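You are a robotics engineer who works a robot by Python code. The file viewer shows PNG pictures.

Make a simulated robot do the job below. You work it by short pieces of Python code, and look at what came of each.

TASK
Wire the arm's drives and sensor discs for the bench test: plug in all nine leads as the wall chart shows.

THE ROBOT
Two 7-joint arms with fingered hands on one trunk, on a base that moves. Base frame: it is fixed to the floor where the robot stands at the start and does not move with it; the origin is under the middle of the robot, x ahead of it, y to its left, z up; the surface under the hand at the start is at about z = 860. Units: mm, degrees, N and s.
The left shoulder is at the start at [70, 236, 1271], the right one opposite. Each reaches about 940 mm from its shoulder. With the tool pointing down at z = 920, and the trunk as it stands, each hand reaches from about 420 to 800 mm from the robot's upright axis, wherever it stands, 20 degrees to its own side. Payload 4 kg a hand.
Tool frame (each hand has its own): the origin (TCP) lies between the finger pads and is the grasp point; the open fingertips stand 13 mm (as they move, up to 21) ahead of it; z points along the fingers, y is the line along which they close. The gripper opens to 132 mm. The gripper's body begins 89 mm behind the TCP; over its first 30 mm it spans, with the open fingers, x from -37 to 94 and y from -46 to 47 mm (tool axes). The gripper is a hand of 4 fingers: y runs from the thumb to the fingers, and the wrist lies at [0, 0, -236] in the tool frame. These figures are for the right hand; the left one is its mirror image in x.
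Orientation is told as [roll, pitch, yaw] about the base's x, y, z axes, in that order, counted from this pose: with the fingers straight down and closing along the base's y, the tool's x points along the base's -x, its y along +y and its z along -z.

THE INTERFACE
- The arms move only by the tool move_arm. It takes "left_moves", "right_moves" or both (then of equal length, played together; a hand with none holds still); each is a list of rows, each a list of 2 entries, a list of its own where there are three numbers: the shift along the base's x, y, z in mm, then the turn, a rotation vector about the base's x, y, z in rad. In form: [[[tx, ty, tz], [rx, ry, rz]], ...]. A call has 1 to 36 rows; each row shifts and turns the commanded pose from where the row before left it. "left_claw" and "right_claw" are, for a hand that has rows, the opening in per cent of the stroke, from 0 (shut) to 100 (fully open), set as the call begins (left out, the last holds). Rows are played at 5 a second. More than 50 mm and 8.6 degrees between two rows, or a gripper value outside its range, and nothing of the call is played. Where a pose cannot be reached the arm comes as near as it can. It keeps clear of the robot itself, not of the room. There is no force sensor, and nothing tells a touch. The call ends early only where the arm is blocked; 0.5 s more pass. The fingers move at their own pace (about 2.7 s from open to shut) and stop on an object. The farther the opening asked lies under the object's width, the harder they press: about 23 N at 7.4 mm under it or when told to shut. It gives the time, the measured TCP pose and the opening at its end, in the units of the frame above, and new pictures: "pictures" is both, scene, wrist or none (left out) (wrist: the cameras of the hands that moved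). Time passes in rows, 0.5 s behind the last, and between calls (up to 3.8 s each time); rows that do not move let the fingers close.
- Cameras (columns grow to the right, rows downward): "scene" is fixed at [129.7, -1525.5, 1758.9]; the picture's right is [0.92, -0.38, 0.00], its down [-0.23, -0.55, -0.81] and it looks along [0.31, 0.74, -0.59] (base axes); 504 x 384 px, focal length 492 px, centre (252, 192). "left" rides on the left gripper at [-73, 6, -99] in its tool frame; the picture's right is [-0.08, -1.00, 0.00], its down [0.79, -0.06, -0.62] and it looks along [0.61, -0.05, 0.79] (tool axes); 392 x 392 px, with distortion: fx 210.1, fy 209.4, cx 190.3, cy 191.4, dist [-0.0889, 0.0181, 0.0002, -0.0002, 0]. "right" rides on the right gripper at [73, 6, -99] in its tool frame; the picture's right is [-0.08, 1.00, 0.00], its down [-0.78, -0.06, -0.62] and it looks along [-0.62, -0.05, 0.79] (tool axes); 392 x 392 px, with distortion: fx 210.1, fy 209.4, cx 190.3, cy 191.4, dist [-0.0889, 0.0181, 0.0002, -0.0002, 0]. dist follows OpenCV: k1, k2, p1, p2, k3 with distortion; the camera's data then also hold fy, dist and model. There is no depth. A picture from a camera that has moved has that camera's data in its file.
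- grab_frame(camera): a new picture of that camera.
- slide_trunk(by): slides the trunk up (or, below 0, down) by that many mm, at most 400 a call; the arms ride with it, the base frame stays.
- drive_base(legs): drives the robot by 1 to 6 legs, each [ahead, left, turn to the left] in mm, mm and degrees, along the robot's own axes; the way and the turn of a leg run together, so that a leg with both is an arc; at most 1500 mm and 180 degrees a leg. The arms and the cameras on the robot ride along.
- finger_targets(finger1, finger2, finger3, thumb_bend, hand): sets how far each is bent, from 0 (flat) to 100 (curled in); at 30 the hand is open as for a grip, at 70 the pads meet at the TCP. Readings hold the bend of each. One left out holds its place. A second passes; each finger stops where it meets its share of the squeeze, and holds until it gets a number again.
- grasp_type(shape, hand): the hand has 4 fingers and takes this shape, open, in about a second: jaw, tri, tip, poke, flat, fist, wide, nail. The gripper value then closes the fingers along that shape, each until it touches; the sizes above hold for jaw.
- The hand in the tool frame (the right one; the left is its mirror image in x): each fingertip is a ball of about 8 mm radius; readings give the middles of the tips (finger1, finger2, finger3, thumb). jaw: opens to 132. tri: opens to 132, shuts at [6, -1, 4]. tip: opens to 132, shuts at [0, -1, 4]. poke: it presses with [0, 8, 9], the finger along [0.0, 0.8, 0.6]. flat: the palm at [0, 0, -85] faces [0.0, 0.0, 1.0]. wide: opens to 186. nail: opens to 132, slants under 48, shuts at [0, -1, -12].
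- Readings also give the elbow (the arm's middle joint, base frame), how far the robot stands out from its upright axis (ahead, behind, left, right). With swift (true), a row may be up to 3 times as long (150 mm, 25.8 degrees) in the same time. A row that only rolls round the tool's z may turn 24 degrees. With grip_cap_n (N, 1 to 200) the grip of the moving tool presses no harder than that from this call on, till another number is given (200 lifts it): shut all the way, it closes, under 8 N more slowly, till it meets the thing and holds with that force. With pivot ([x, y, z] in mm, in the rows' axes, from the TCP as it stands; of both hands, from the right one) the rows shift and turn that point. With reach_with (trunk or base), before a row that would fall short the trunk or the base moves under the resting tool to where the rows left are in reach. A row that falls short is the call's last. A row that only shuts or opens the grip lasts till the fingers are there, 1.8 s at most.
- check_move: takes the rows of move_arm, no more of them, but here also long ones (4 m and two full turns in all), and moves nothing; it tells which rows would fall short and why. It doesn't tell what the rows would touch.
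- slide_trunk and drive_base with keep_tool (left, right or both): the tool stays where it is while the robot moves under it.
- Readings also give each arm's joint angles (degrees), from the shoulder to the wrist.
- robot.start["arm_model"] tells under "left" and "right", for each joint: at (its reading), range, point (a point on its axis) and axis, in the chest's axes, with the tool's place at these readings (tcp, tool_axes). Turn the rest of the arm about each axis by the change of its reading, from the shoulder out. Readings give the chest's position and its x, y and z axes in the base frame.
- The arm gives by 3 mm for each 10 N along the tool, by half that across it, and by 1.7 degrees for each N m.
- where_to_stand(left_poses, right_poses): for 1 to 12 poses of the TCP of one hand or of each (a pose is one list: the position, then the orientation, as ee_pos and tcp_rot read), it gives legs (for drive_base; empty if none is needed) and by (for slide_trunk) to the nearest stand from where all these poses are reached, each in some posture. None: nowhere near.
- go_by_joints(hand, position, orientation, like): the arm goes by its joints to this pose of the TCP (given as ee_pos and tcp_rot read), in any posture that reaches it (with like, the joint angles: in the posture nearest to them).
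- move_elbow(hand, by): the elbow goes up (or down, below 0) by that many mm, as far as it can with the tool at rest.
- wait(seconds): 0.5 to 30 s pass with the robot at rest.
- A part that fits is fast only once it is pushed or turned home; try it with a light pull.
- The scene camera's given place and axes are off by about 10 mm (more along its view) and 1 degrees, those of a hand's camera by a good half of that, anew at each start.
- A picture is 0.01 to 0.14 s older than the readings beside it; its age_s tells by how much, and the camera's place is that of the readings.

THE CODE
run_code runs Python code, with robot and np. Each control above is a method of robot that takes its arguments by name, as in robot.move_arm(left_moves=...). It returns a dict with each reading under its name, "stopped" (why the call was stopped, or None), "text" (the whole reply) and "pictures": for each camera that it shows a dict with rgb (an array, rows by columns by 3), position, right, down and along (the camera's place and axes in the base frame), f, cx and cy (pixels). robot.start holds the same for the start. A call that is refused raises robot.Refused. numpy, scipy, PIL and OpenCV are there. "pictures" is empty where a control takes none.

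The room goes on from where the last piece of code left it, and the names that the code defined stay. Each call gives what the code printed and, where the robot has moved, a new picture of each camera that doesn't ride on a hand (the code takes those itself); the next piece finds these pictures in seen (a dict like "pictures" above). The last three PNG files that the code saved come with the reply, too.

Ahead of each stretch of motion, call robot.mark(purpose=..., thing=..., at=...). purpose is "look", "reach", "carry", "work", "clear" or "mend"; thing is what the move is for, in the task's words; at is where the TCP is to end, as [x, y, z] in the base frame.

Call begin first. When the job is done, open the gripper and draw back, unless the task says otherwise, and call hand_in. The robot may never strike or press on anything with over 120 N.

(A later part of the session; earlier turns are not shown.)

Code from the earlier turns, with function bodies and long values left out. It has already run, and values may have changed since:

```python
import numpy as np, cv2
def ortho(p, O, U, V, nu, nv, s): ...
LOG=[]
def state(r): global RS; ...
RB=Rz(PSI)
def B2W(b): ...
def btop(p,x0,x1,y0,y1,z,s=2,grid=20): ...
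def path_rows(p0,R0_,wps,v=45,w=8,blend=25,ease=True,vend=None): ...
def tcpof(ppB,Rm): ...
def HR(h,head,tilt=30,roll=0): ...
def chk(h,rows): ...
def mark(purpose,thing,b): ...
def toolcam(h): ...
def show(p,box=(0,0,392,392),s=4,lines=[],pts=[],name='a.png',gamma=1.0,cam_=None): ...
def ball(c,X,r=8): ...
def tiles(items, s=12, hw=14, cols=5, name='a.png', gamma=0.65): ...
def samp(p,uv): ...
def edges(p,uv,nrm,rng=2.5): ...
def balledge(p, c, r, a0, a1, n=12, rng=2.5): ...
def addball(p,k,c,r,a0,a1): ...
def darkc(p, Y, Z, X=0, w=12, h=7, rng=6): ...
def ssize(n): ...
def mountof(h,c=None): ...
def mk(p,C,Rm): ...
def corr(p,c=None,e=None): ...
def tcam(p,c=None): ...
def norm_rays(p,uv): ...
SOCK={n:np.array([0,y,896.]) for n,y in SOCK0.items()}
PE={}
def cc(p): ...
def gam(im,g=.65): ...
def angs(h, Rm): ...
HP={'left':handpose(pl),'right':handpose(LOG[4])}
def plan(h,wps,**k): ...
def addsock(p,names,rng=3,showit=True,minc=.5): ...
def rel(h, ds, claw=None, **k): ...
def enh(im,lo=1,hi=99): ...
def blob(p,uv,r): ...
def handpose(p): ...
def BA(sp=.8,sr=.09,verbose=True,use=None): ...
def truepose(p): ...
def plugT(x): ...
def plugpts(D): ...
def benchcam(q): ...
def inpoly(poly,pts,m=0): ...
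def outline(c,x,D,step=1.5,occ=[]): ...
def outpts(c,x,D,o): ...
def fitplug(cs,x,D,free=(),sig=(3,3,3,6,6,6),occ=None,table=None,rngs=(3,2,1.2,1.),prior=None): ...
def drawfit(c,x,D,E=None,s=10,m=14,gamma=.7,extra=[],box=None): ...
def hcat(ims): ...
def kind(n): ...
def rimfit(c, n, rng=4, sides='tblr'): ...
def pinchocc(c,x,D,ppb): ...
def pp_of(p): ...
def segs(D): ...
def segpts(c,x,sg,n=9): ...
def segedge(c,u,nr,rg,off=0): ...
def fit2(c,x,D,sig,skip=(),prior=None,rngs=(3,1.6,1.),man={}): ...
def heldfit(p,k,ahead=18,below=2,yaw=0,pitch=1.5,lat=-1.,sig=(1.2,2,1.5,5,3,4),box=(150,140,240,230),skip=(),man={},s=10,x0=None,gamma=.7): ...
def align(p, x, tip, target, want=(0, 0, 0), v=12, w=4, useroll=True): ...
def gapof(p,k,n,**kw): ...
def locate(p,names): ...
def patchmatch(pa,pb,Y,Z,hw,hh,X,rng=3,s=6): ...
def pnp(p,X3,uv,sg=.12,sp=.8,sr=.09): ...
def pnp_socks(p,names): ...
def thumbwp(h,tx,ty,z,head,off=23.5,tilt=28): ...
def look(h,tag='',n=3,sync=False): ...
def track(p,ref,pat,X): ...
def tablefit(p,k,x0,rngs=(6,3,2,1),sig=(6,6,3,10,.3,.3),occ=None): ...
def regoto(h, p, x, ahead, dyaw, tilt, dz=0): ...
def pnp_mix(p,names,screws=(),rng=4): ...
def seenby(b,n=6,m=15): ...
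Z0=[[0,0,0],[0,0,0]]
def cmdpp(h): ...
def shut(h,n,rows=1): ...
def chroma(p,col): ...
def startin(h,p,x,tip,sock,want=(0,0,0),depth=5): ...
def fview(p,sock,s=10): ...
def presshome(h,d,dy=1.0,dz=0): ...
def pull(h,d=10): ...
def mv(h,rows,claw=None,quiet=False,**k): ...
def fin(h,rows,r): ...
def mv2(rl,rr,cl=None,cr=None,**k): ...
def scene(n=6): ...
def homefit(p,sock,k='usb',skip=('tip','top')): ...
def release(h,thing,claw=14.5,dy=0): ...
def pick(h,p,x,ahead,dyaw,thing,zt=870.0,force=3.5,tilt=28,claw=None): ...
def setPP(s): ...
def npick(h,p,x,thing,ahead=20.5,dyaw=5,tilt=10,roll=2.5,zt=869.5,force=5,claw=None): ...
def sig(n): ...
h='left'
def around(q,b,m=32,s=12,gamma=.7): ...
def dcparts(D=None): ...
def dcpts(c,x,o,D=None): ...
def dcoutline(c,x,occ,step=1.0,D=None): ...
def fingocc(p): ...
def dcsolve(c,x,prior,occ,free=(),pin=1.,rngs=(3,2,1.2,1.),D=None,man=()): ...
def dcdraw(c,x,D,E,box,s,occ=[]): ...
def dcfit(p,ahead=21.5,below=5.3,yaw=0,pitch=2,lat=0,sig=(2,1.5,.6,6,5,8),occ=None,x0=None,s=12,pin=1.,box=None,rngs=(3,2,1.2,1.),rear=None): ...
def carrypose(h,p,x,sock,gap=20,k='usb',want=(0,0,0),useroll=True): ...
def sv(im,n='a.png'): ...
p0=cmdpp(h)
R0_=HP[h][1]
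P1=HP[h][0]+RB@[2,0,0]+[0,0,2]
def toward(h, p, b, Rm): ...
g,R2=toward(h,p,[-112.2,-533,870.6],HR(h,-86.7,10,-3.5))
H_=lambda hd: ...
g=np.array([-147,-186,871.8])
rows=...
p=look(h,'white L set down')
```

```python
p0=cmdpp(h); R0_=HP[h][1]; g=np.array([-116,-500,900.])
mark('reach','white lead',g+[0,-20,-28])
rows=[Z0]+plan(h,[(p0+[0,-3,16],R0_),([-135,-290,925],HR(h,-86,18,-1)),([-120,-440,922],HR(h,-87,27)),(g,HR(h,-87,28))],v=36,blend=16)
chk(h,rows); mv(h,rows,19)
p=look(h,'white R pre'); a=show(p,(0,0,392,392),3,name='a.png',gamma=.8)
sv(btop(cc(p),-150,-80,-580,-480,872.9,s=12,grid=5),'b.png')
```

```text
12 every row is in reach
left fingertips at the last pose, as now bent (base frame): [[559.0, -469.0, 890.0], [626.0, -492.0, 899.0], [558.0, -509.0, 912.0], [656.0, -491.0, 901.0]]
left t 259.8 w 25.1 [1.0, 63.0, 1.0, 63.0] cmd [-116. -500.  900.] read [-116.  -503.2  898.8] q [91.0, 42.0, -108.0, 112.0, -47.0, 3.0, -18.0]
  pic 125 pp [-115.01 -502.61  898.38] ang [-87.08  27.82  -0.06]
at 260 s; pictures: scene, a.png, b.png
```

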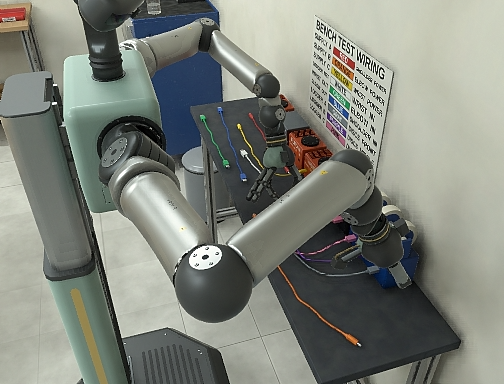

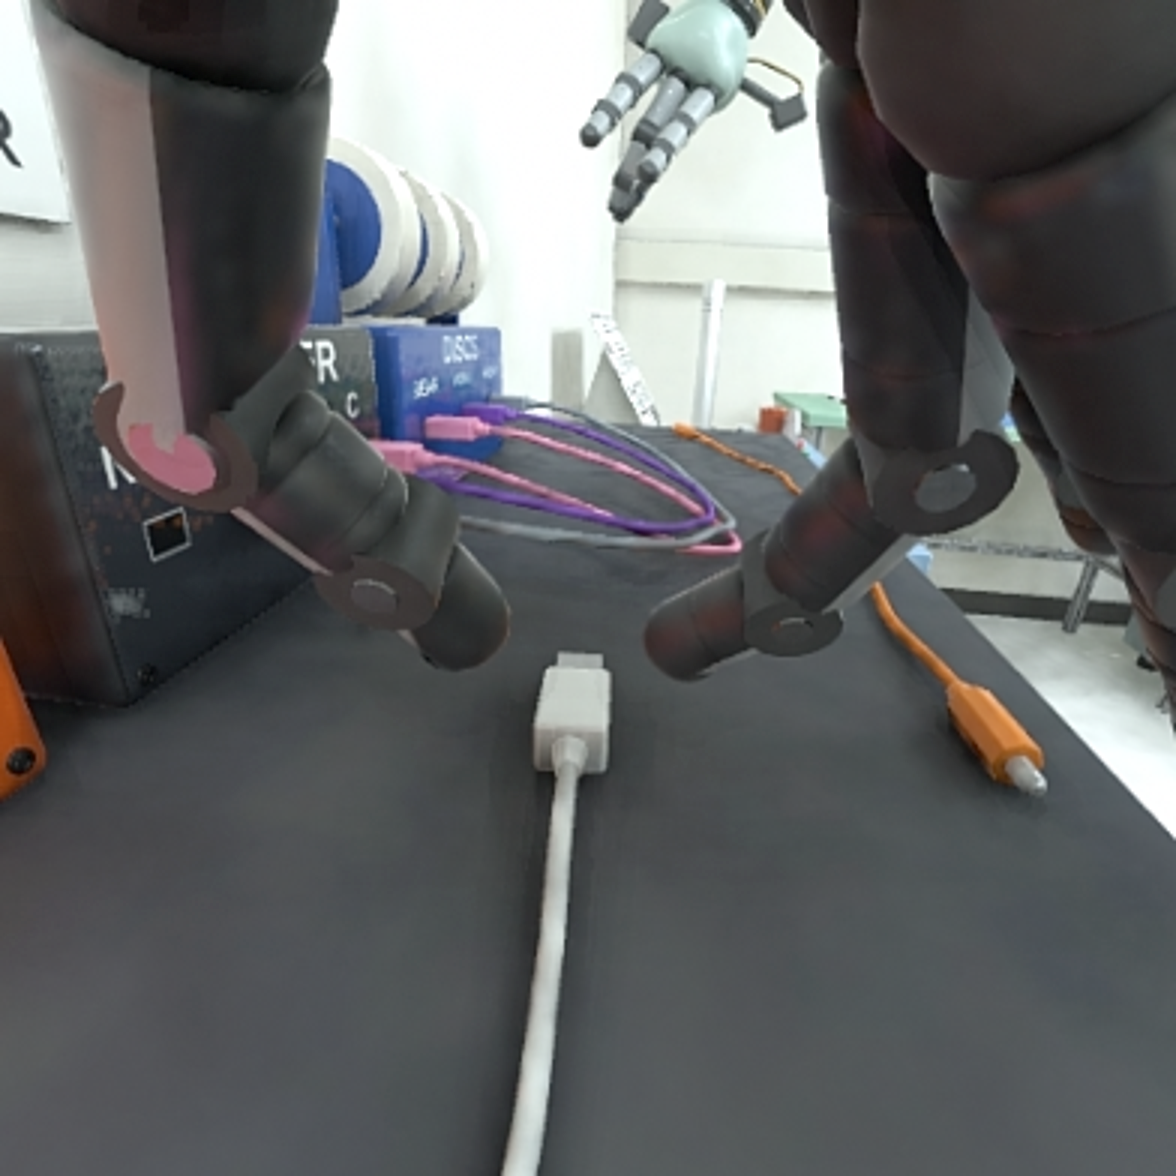

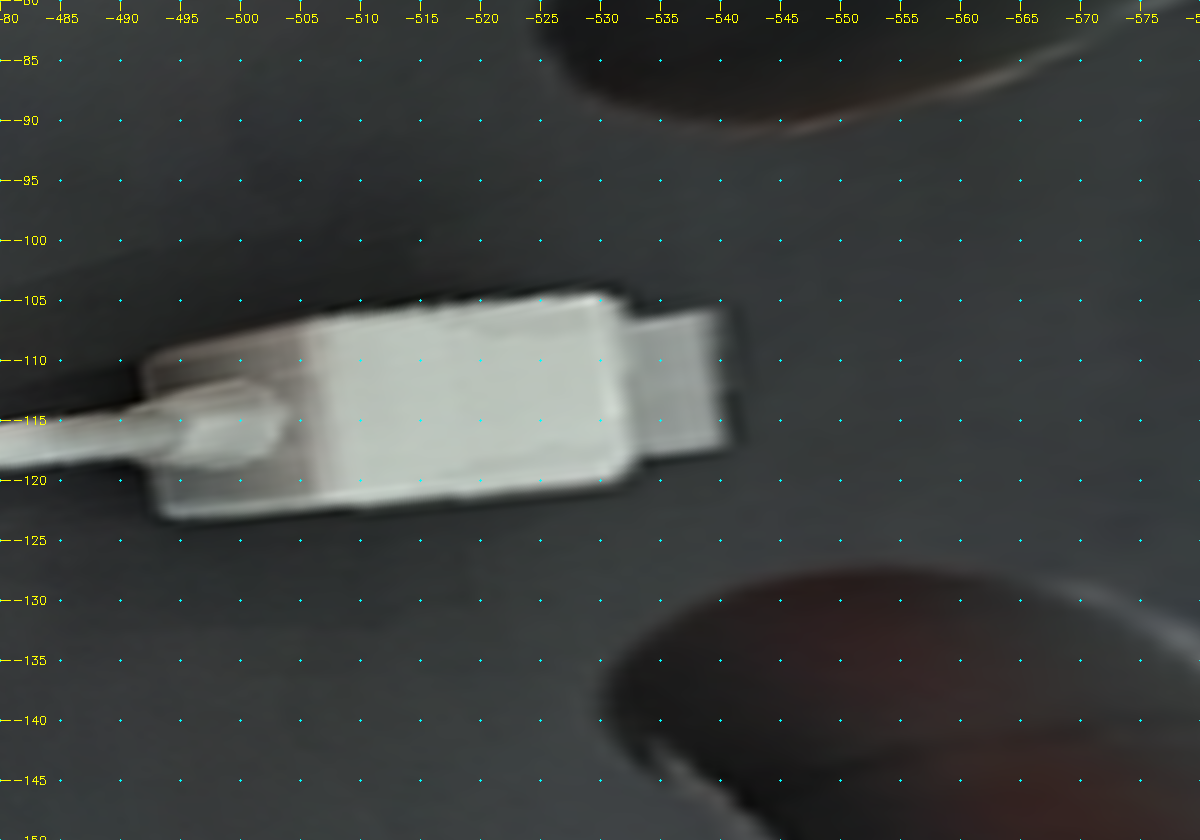

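```python
def rjpick(h,p,x,thing,ahead=19.5,dyaw=1.5,zt=870.3,tilt=28,claw=None,grip=5,force=25):
    s=1 if h=='left' else -1
    p0,d,R2=regoto(h,p,np.array(x,float),ahead,-s*dyaw,tilt); g=p0+d; g[2]=zt+p0[2]-pp_of(p)[2]
    mark('reach',thing,g)
    mv(h,plan(h,[(g+[0,0,14],R2),(g,R2)],v=14,blend=6),claw)
    mv(h,[Z0],grip,grip_cap_n=force); return g,R2
g,R2=rjpick(h,p,[-112.2,-532.2,866.65,-85.3,0,0],'white lead')
p=look(h,'white R pinched')
x,tip,im=heldfit(p,'rj',ahead=19.5,below=4.8,yaw=1.5,pitch=0,lat=-1,s=12); sv(im,'b.png')
```

```text
regrip shift [  2.4 -10.1   0. ]
left t 261.0 w 25.1 [1.0, 63.0, 1.0, 63.0] cmd [-113.6 -510.1  871.9] read [-113.1 -512.1  871.5] q [88.0, 40.0, -108.0, 109.0, -45.0, 1.0, -20.0]
left t 262.5 w 13.2 [11.0, 67.0, 11.0, 66.0] cmd [-113.6 -510.1  871.9] read [-113.7 -513.4  870.4] q [88.0, 40.0, -108.0, 109.0, -45.0, 1.0, -20.0]
  pic 126 pp [-113.11 -512.95  870.75] ang [-86.7   28.13   0.03]
 plug [-112.19 -533.51  866.07  -84.4     1.38    2.77] sd [0.15 0.55 0.25 0.36 0.37 0.87] | from pp [20.57 -0.27 -4.68] tip [-111.   -545.64  866.37]
   {'sideL': 0.02, 'botL': 0.09, 'topL': 0.06, 'tipL': 0.14, 'frL': -0.0, 'sideR': -0.0, 'botR': -0.08, 'topR': 0.08, 'tipR': -0.17, 'frR': -0.02}
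at 263 s; pictures: scene, b.png
```

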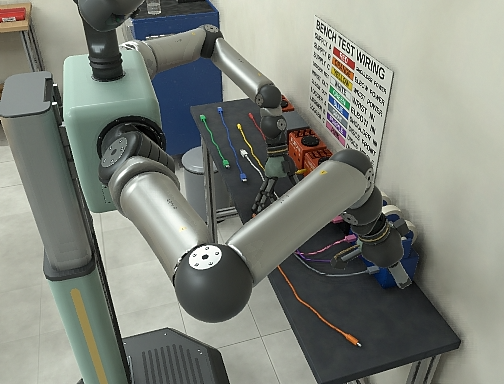

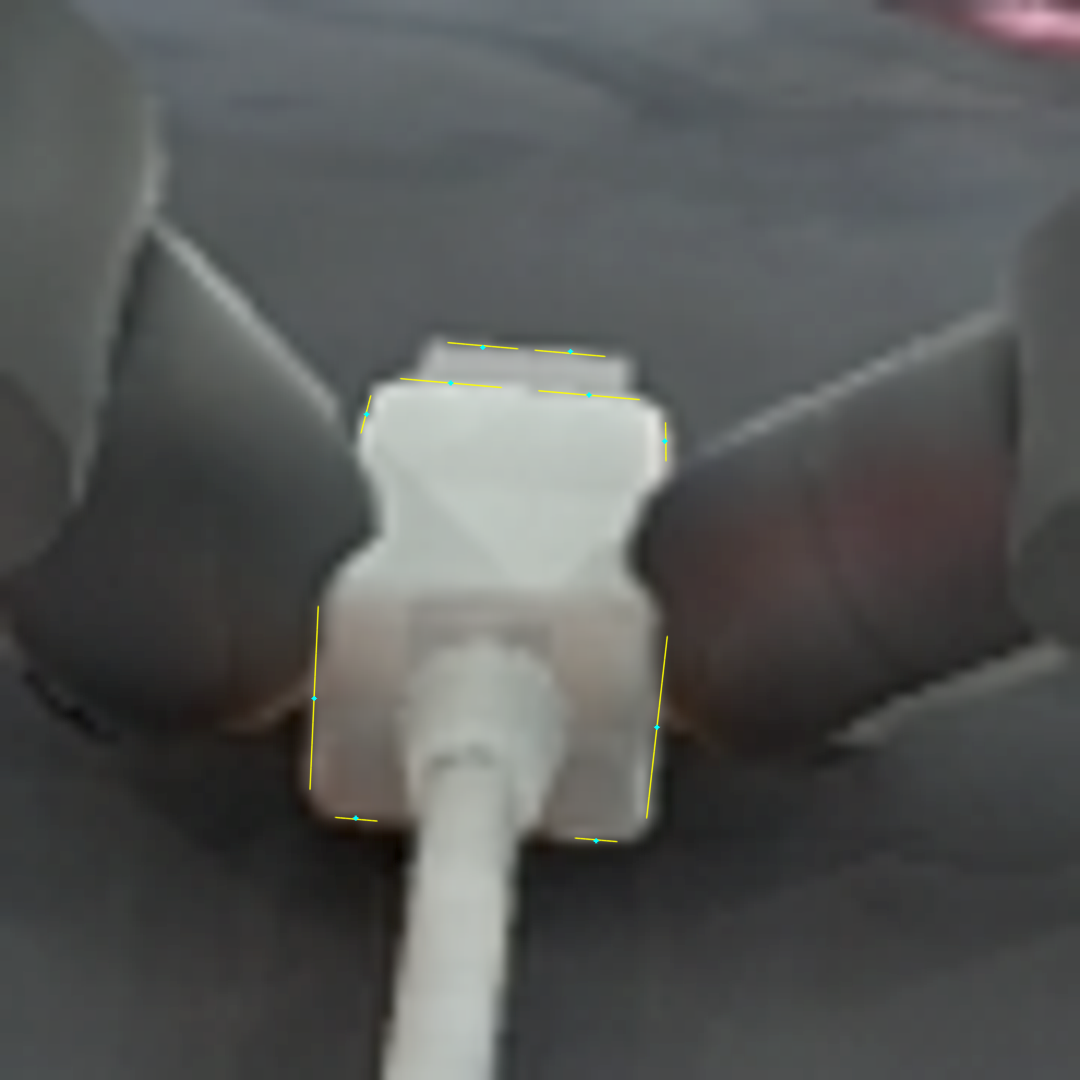

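```python
def flat(h): state(robot.finger_targets(finger1=0,finger3=0,hand=h)); print(RS[h+'_bend'])
x[5]=1.0
g,R2=carrypose(h,p,x,'NET',20,'rj'); print(g,angs(h,R2))
mark('carry','white lead to LOGGER NET',g)
flat(h)
rows=plan(h,[([-113,-513,893],HP[h][1]),([-104,-518,915],HR(h,-68,28)),([-74,-530,913],HR(h,-22,27)),(g,R2)],v=20,w=7,blend=12)
chk(h,rows); mv(h,rows)
p=look(h,'white R at NET'); show(p,(0,0,392,392),3,name='a.png',gamma=.8)
x,tip,im=heldfit(p,'rj',ahead=20.5,below=4.7,yaw=2,pitch=0,lat=-.3,s=10); sv(hcat([im,gam(fview(p,'NET'),.7)]),'b.png')
```

```text
[ -54.9139735  -533.18443178  905.34649795] [-2.29767644 26.79137737 -1.02476144]
[0.0, 67.0, 0.0, 66.0]
15 every row is in reach
left fingertips at the last pose, as now bent (base frame): [[658.0, -629.0, 911.0], [696.0, -544.0, 904.0], [699.0, -634.0, 932.0], [699.0, -515.0, 906.0]]
left t 267.0 w 105.8 [0.0, 67.0, 0.0, 66.0] cmd [ -54.9 -533.2  905.3] read [ -54.9 -533.8  904.1] q [93.0, 16.0, -108.0, 108.0, -72.0, -30.0, 89.0]
  pic 127 pp [ -55.35 -534.05  904.04] ang [-2.32 26.73 -0.8 ]
 plug [ -33.8  -535.44  899.39   -1.27    3.53    0.63] sd [0.59 0.16 0.29 0.41 0.4  0.93] | from pp [21.58 -0.51 -4.65] tip [ -21.63 -535.71  900.14]
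   {'sideL': 0.01, 'botL': 0.06, 'topL': 0.13, 'tipL': 0.15, 'frL': -0.45, 'sideR': -0.0, 'botR': -0.09, 'topR': 0.16, 'tipR': -0.13, 'frR': -0.22}
at 267 s; pictures: scene, a.png, b.png
```

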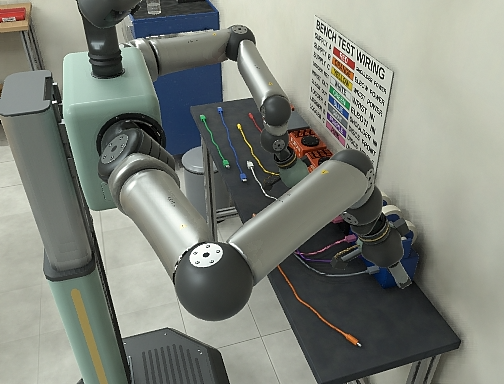

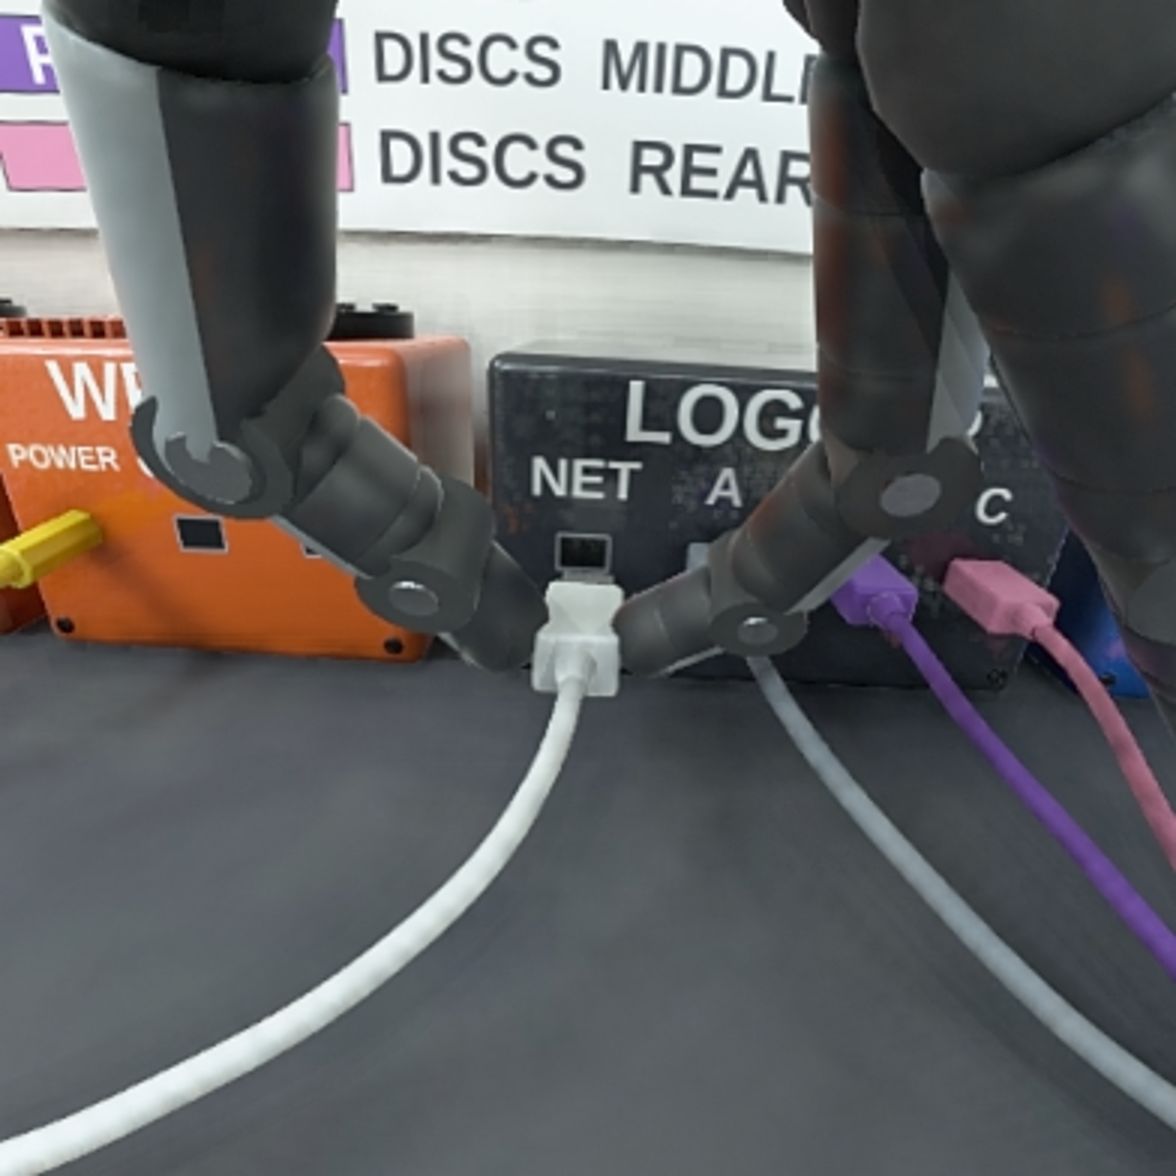

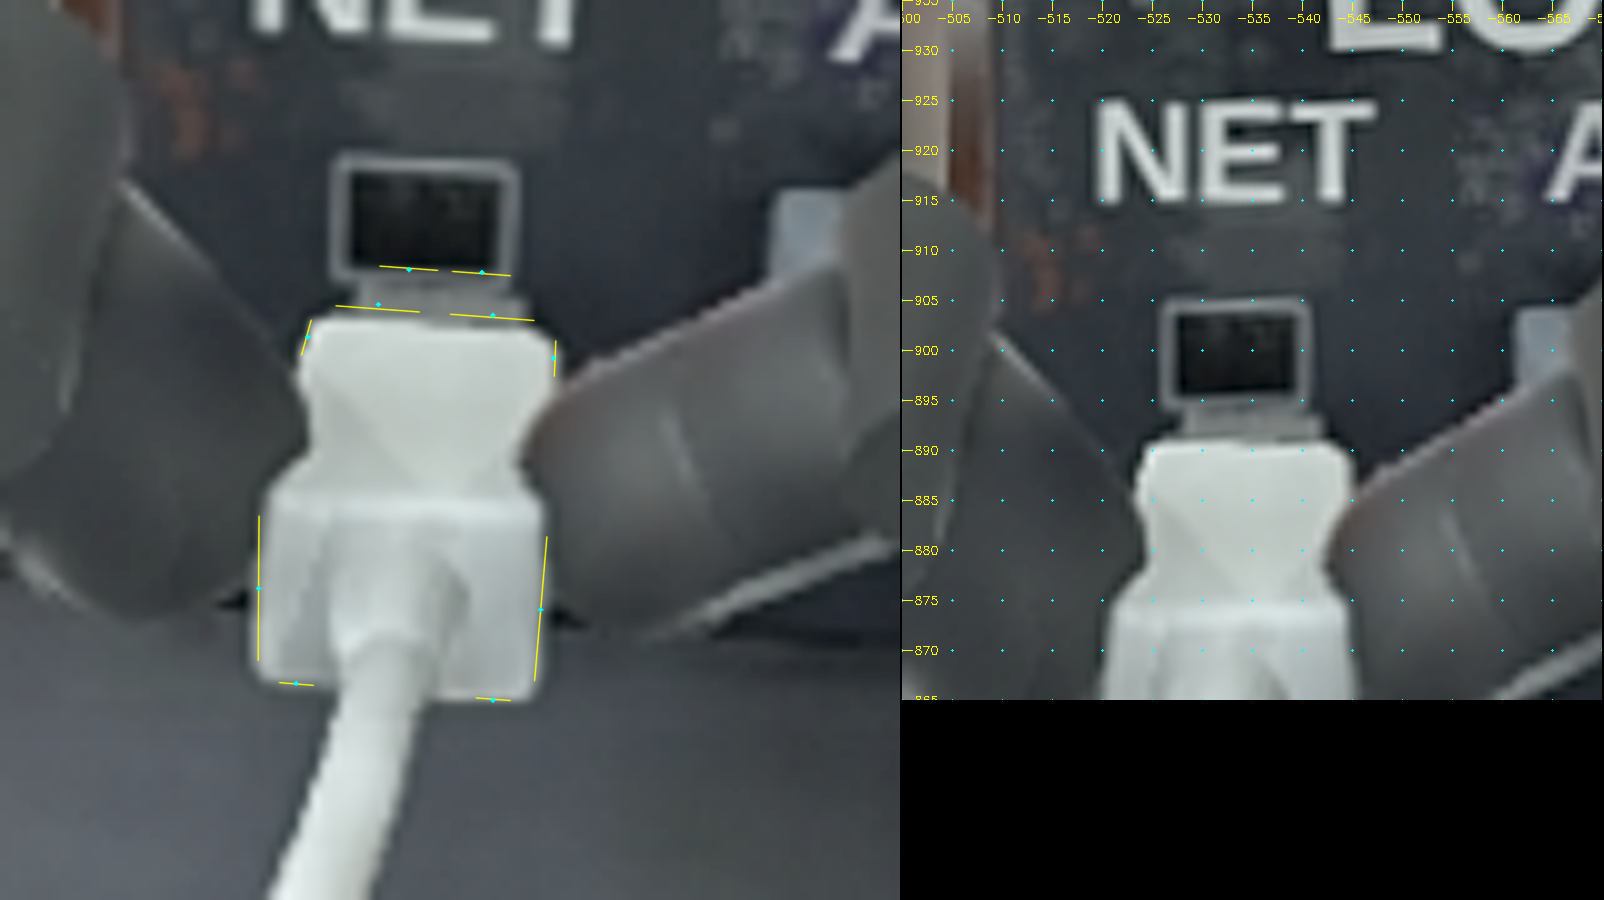

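```python
nm,uv=pnp_mix(p,['NET','WR_OUT'],screws=('scL',)); print(PE[p['i']].round(2))
x,tip,im=heldfit(p,'rj',ahead=20.5,below=4.7,yaw=1,pitch=1,lat=-.4,s=10,skip=('tip',),man={'frL':(380,316),'frR':(490,323)},sig=(.8,2,.8,5,3,2)); 
sv(hcat([im,gam(fview(p,'NET'),.7)]),'b.png')
```

```text
pnp {'NET': [0.08, 0.18], 'WR_OUT': [-0.06, -0.1], 'scL': [-0.09, -0.05]} sd [0.19 0.18 0.15] pp [ -55.44 -535.17  904.92]
[-0.18 -1.1   0.88 -0.06  0.   -0.05]
 plug [ -34.3  -536.51  899.84   -1.11    1.56    1.21] sd [0.55 0.13 0.26 0.37 0.75 0.85] | from pp [21.18 -0.47 -5.08] tip [ -22.1  -536.75  900.17]
   {'sideL': 0.09, 'botL': 0.05, 'topL': 0.03, 'frL': 0.11, 'sideR': 0.07, 'botR': -0.05, 'topR': 0.05, 'frR': -0.1}
at 267 s; pictures: b.png
```

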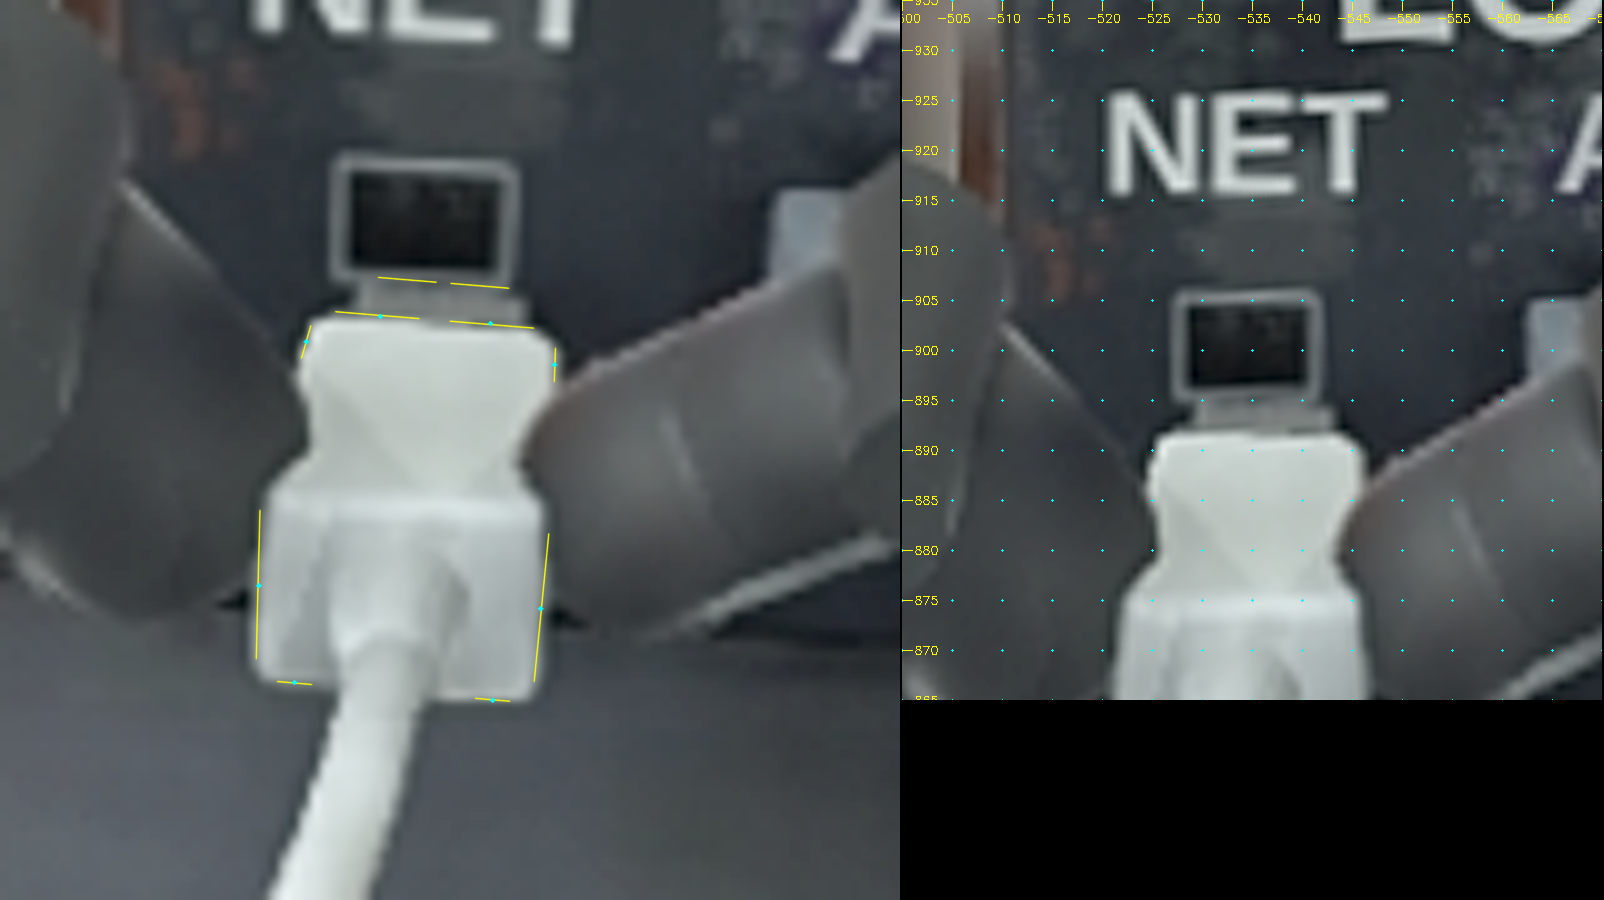

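```python
x,tip,im=heldfit(p,'rj',ahead=20.5,below=4.9,yaw=1,pitch=1,lat=-.4,s=10,man={'frL':(380,316),'frR':(490,323),'tipL':(408,288),'tipR':(480,294)},sig=(.8,2,.8,5,3,2))
pref=p; mark('work','white lead into LOGGER NET',SOCK['NET']+[-21,1,5])
startin(h,p,x,tip,'NET',want=(-.4,0,.3),depth=5)
p=look(h,'white R started')
patN=[(-534.4,920.5,16,7),(-570,920.5,7,7),(-556,938,13,9),(-428,900,9,7),(-642,920.5,7,7)]
track(p,pref,patN,-2.3)
x,tip,im=heldfit(p,'rj',ahead=20.8,below=5,yaw=1,pitch=0,lat=-.4,s=10,skip=('tip',),sig=(.8,2,.8,5,3,2)); sv(hcat([im,gam(fview(p,'NET'),.7)]),'b.png')
```

```text
plug [ -34.75 -536.51  899.65   -1.      0.17    1.2 ] sd [0.5  0.12 0.25 0.37 0.33 0.8 ] | from pp [20.73 -0.48 -5.26] tip [ -22.55 -536.72  899.69]
   {'sideL': 0.15, 'botL': 0.0, 'topL': -0.02, 'tipL': 0.06, 'frL': -0.32, 'sideR': 0.13, 'botR': -0.06, 'topR': -0.0, 'tipR': 0.07, 'frR': -0.52}
 tip shift [16.26  2.35  0.5 ] turn [-0.9   0.18  0.6 ]
left t 269.1 w 105.8 [0.0, 67.0, 0.0, 66.0] cmd [ -29.7 -531.1  905.9] read [ -32.1 -533.5  904.9] q [92.0, 17.0, -107.0, 104.0, -69.0, -28.0, 84.0]
  pic 128 pp [ -31.71 -533.15  904.37] ang [-1.59 26.46 -1.95]
  tracked 4 rms 0.03 pp [ -31.42 -533.93  906.07]
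 plug [ -10.87 -534.77  900.75    0.42    0.58   -0.68] sd [0.5  0.13 0.25 0.36 0.69 0.81] | from pp [20.57 -0.25 -5.31] tip [   1.33 -534.68  900.88]
   {'sideL': 0.05, 'botL': -0.04, 'topL': -0.08, 'frL': -0.02, 'sideR': 0.05, 'botR': 0.04, 'topR': -0.09, 'frR': 0.13}
at 269 s; pictures: scene, b.png
```

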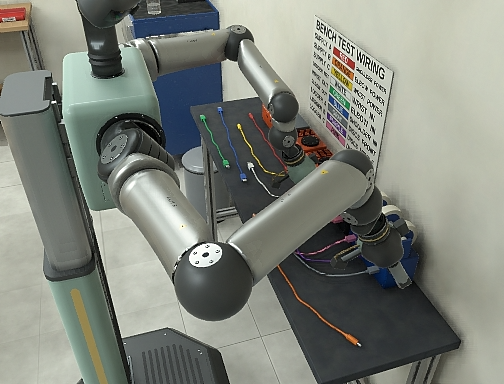

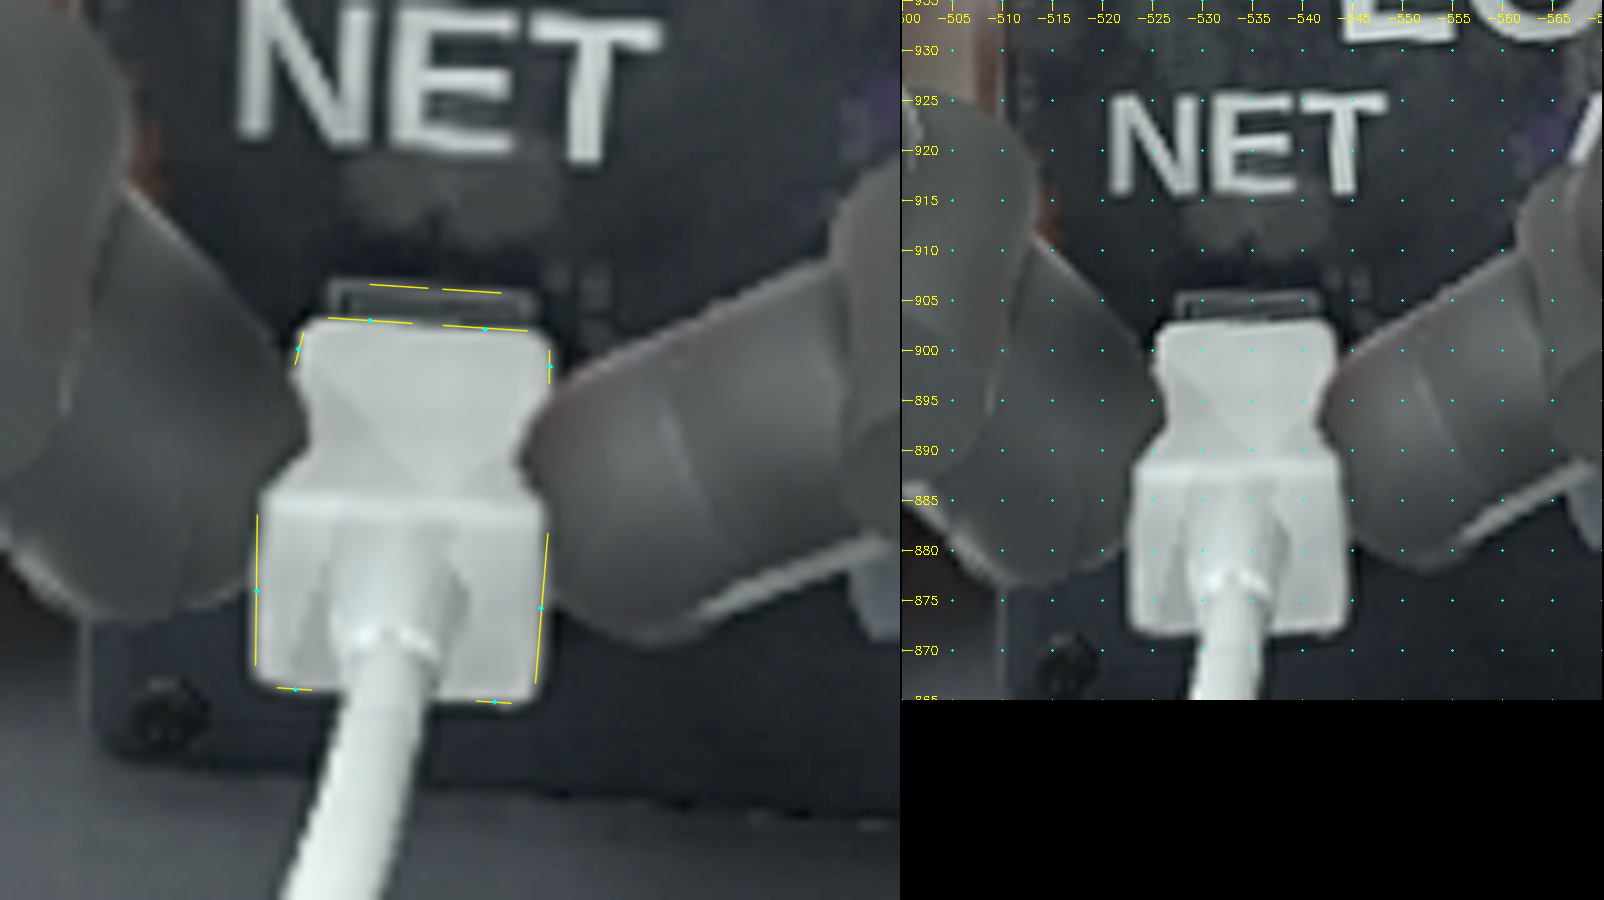

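```python
presshome(h,14,dy=.6,dz=-.4)
p=look(h,'white R pressed'); track(p,pref,patN,-2.3)
x,tip,im=homefit(p,'NET','rj'); sv(hcat([im,gam(fview(p,'NET'),.7)]),'b.png')
```

```text
left t 271.0 w 105.8 [0.0, 68.0, 0.0, 66.0] cmd [ -15.7 -530.5  905.5] read [ -19.4 -533.   905.6] q [92.0, 17.0, -106.0, 101.0, -68.0, -27.0, 81.0]
  pic 129 pp [ -19.18 -532.83  904.98] ang [-1.68 26.39 -1.91]
  tracked 3 rms 0.02 pp [ -19.14 -533.73  905.6 ]
 plug [  -2.72 -534.54  900.25    0.03    0.98    0.69] sd [0.46 0.78 0.14 1.84 0.8  1.39] | from pp [16.44 -0.33 -5.35] tip [   9.48 -534.54  900.46]
   {'sideL': -0.1, 'botL': 0.01, 'frL': -0.02, 'sideR': -0.1, 'botR': -0.02, 'frR': -0.2}
at 271 s; pictures: scene, b.png
```

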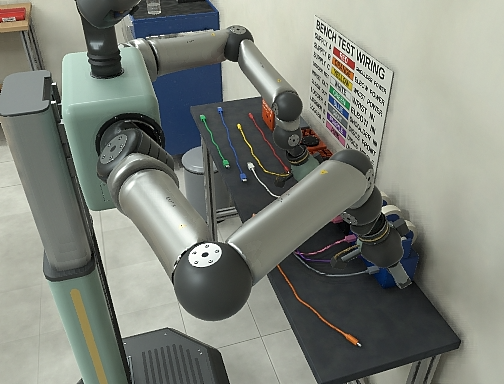

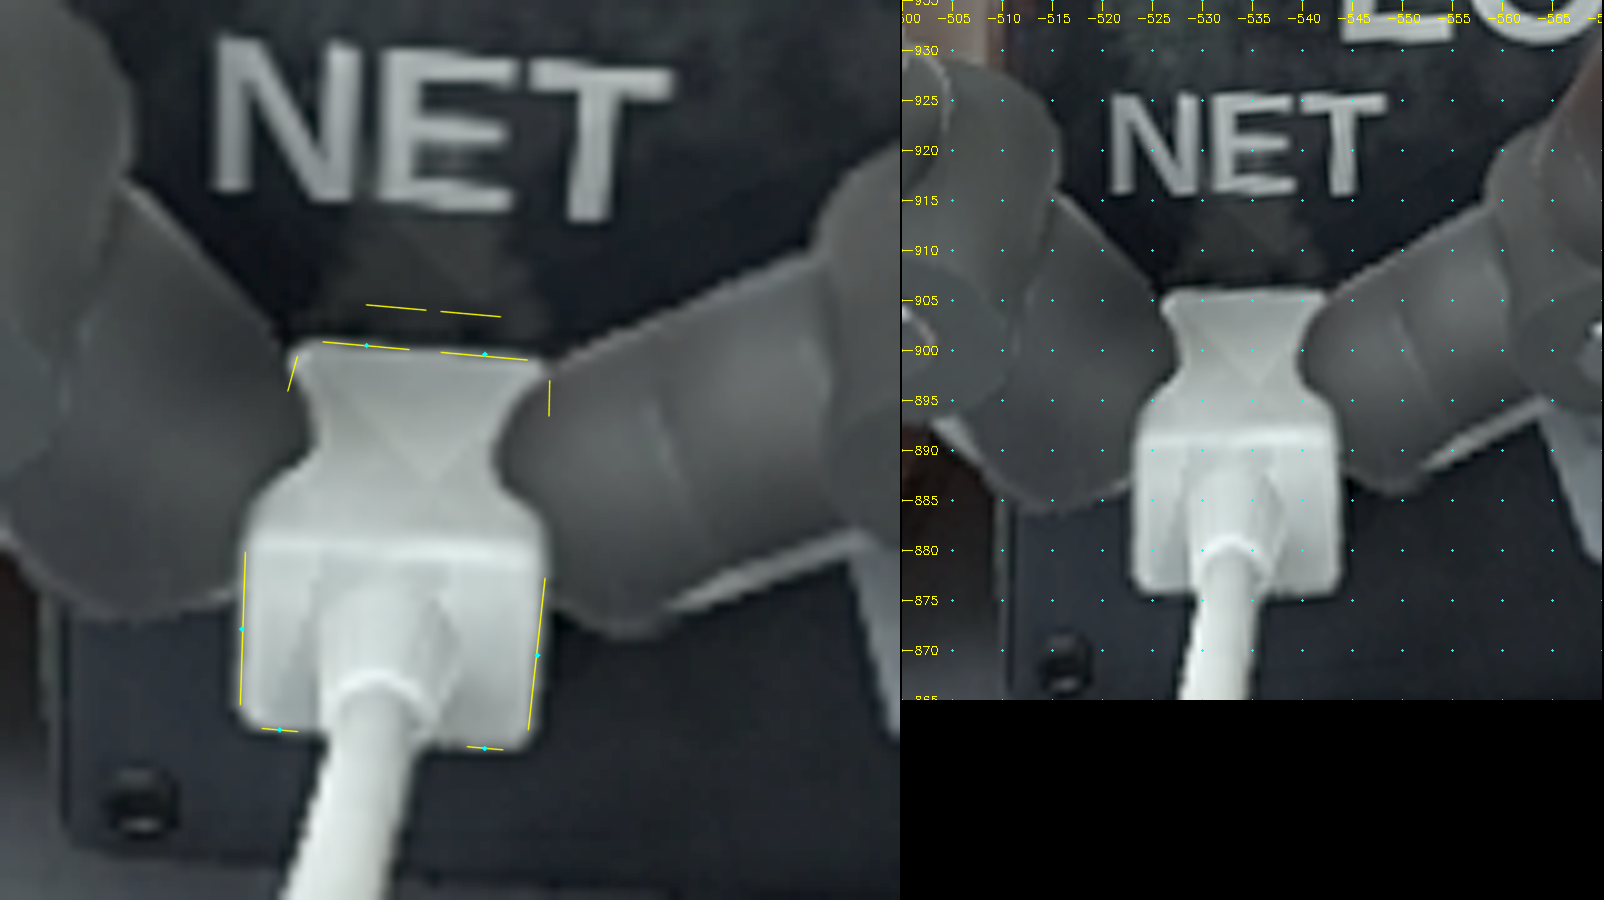

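```python
pull(h,8)
p=look(h,'white R pulled'); track(p,pref,patN,-2.3)
x,tip,im=homefit(p,'NET','rj'); sv(hcat([im,gam(fview(p,'NET'),.7)]),'b.png')
sc=scene(); sv(btop(sc,-260,20,-700,220,864,s=2,grid=50),'a.png')
```

```text
left t 272.0 w 106.1 [0.0, 68.0, 0.0, 66.0] cmd [ -23.7 -531.5  905.5] read [ -21.5 -533.8  906.6] q [92.0, 17.0, -106.0, 102.0, -69.0, -28.0, 82.0]
  pic 130 pp [ -21.23 -533.35  905.41] ang [-1.53 26.73 -2.  ]
  tracked 4 rms 0.03 pp [ -21.08 -533.92  905.81]
 plug [  -2.96 -534.56  900.24    0.36    1.63    0.44] sd [0.47 0.79 0.14 1.85 0.79 1.38] | from pp [18.13 -0.13 -5.57] tip [   9.24 -534.48  900.59]
   {'sideL': -0.08, 'botL': 0.0, 'frL': -0.05, 'sideR': -0.08, 'botR': -0.02, 'frR': -0.14}
at 272 s; pictures: scene, b.png, a.png
```

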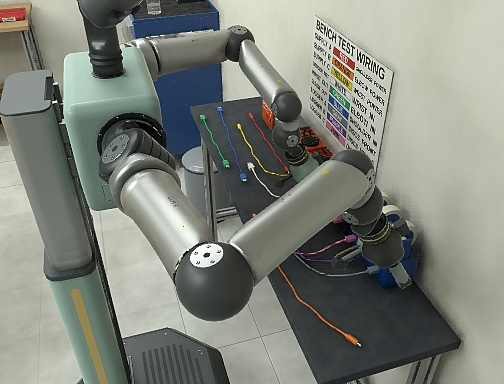

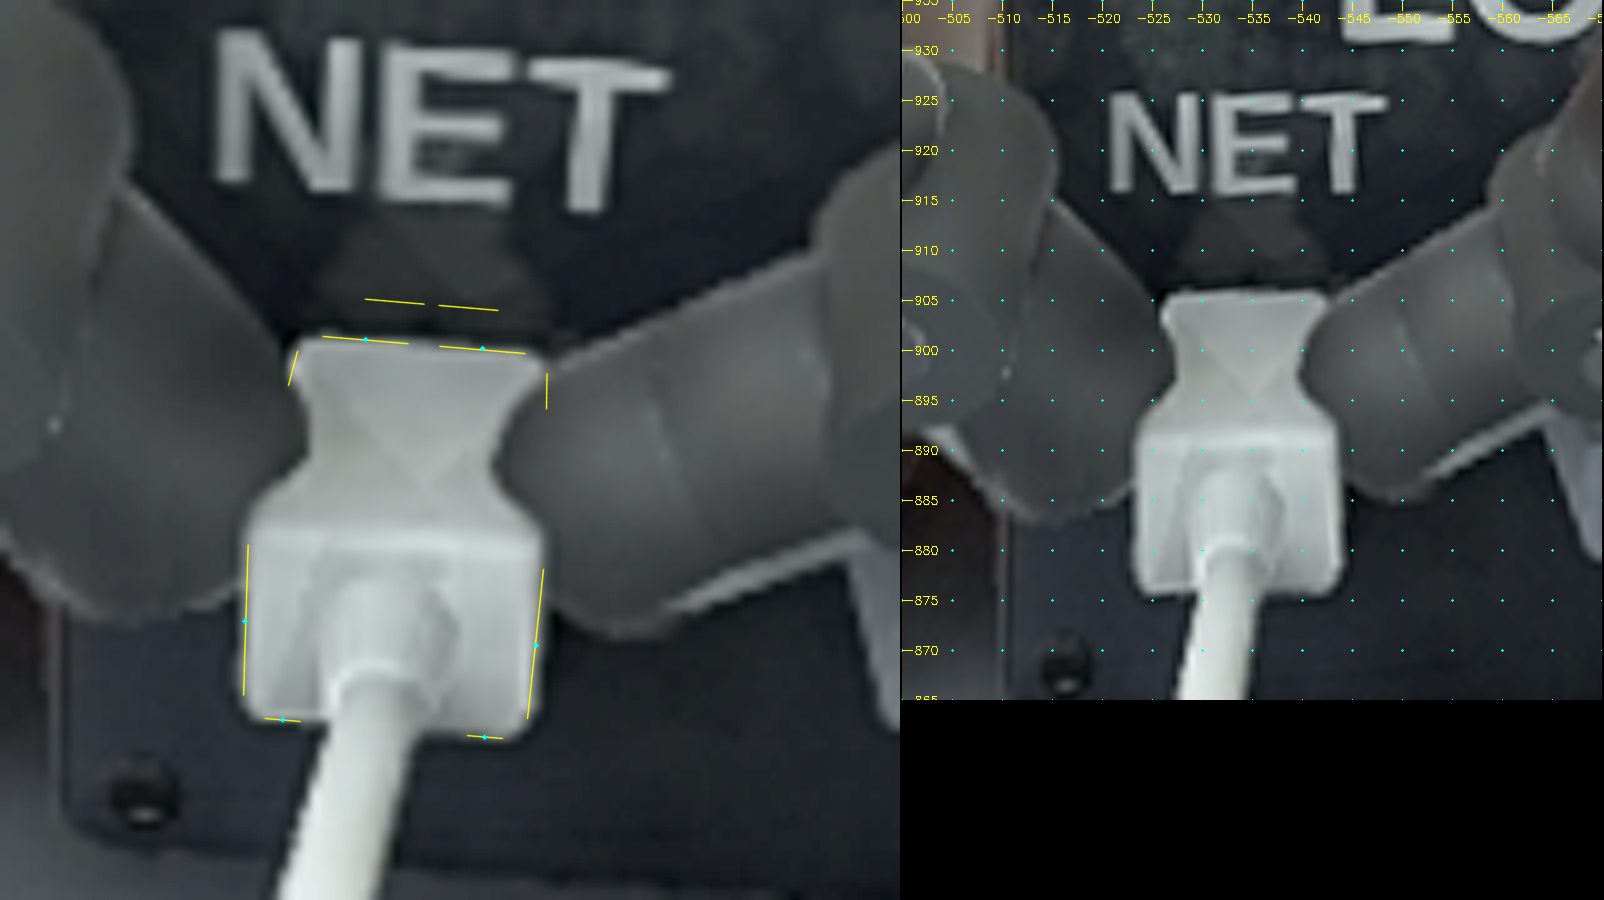

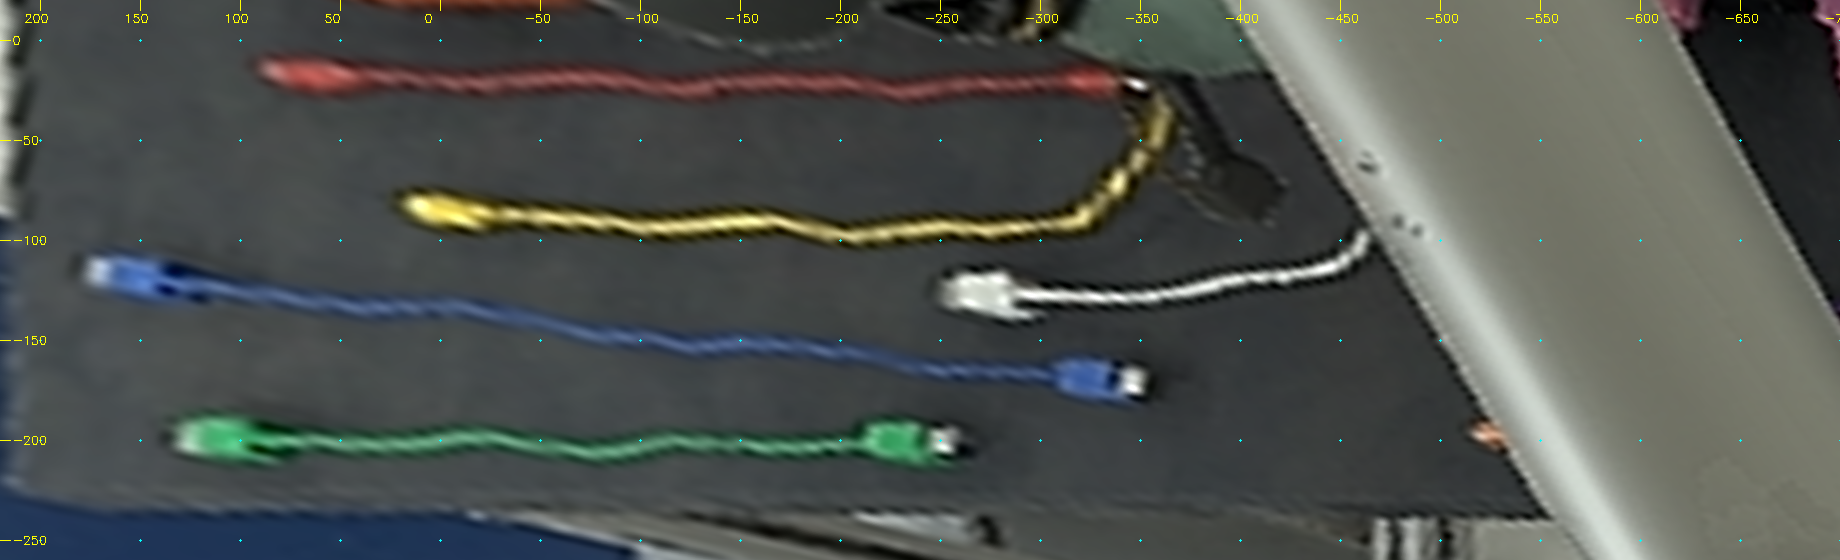

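```python
q=LOG[118]; tp,Rt=truepose(q); c=cc(q)
ims=[]
for xo in (-9,0):
    o=tp+Rt@np.array([xo,-90,-70]); im=ortho(c,o,Rt[:,1],Rt[:,2],180,85,9)
    im=gam(im,.7).copy()
    for y in range(-90,91,10):
        for z in range(-70,16,10): cv2.circle(im,((y+90)*9,(z+70)*9),2,(0,255,255),-1)
        cv2.putText(im,str(y),((y+90)*9,14),0,.5,(255,255,0))
    for z in range(-70,16,10): cv2.putText(im,str(z),(0,(z+70)*9),0,.5,(255,255,0))
    # neighbours and the held barrel, in the tool's y,z
    pc=Rt.T@(B2W(pp_of(q)+[0,.7,-4.7])-tp)
    for dy in (-36,0,36): cv2.circle(im,(int((pc[1]+dy+90)*9),int((pc[2]+70)*9)),54,(255,0,0),1)
    ims.append(im)
print(pc); sv(np.vstack(ims),'a.png')
```

```text
[-0.68728825 -1.89231818  8.91642753]
at 272 s; pictures: a.png
```

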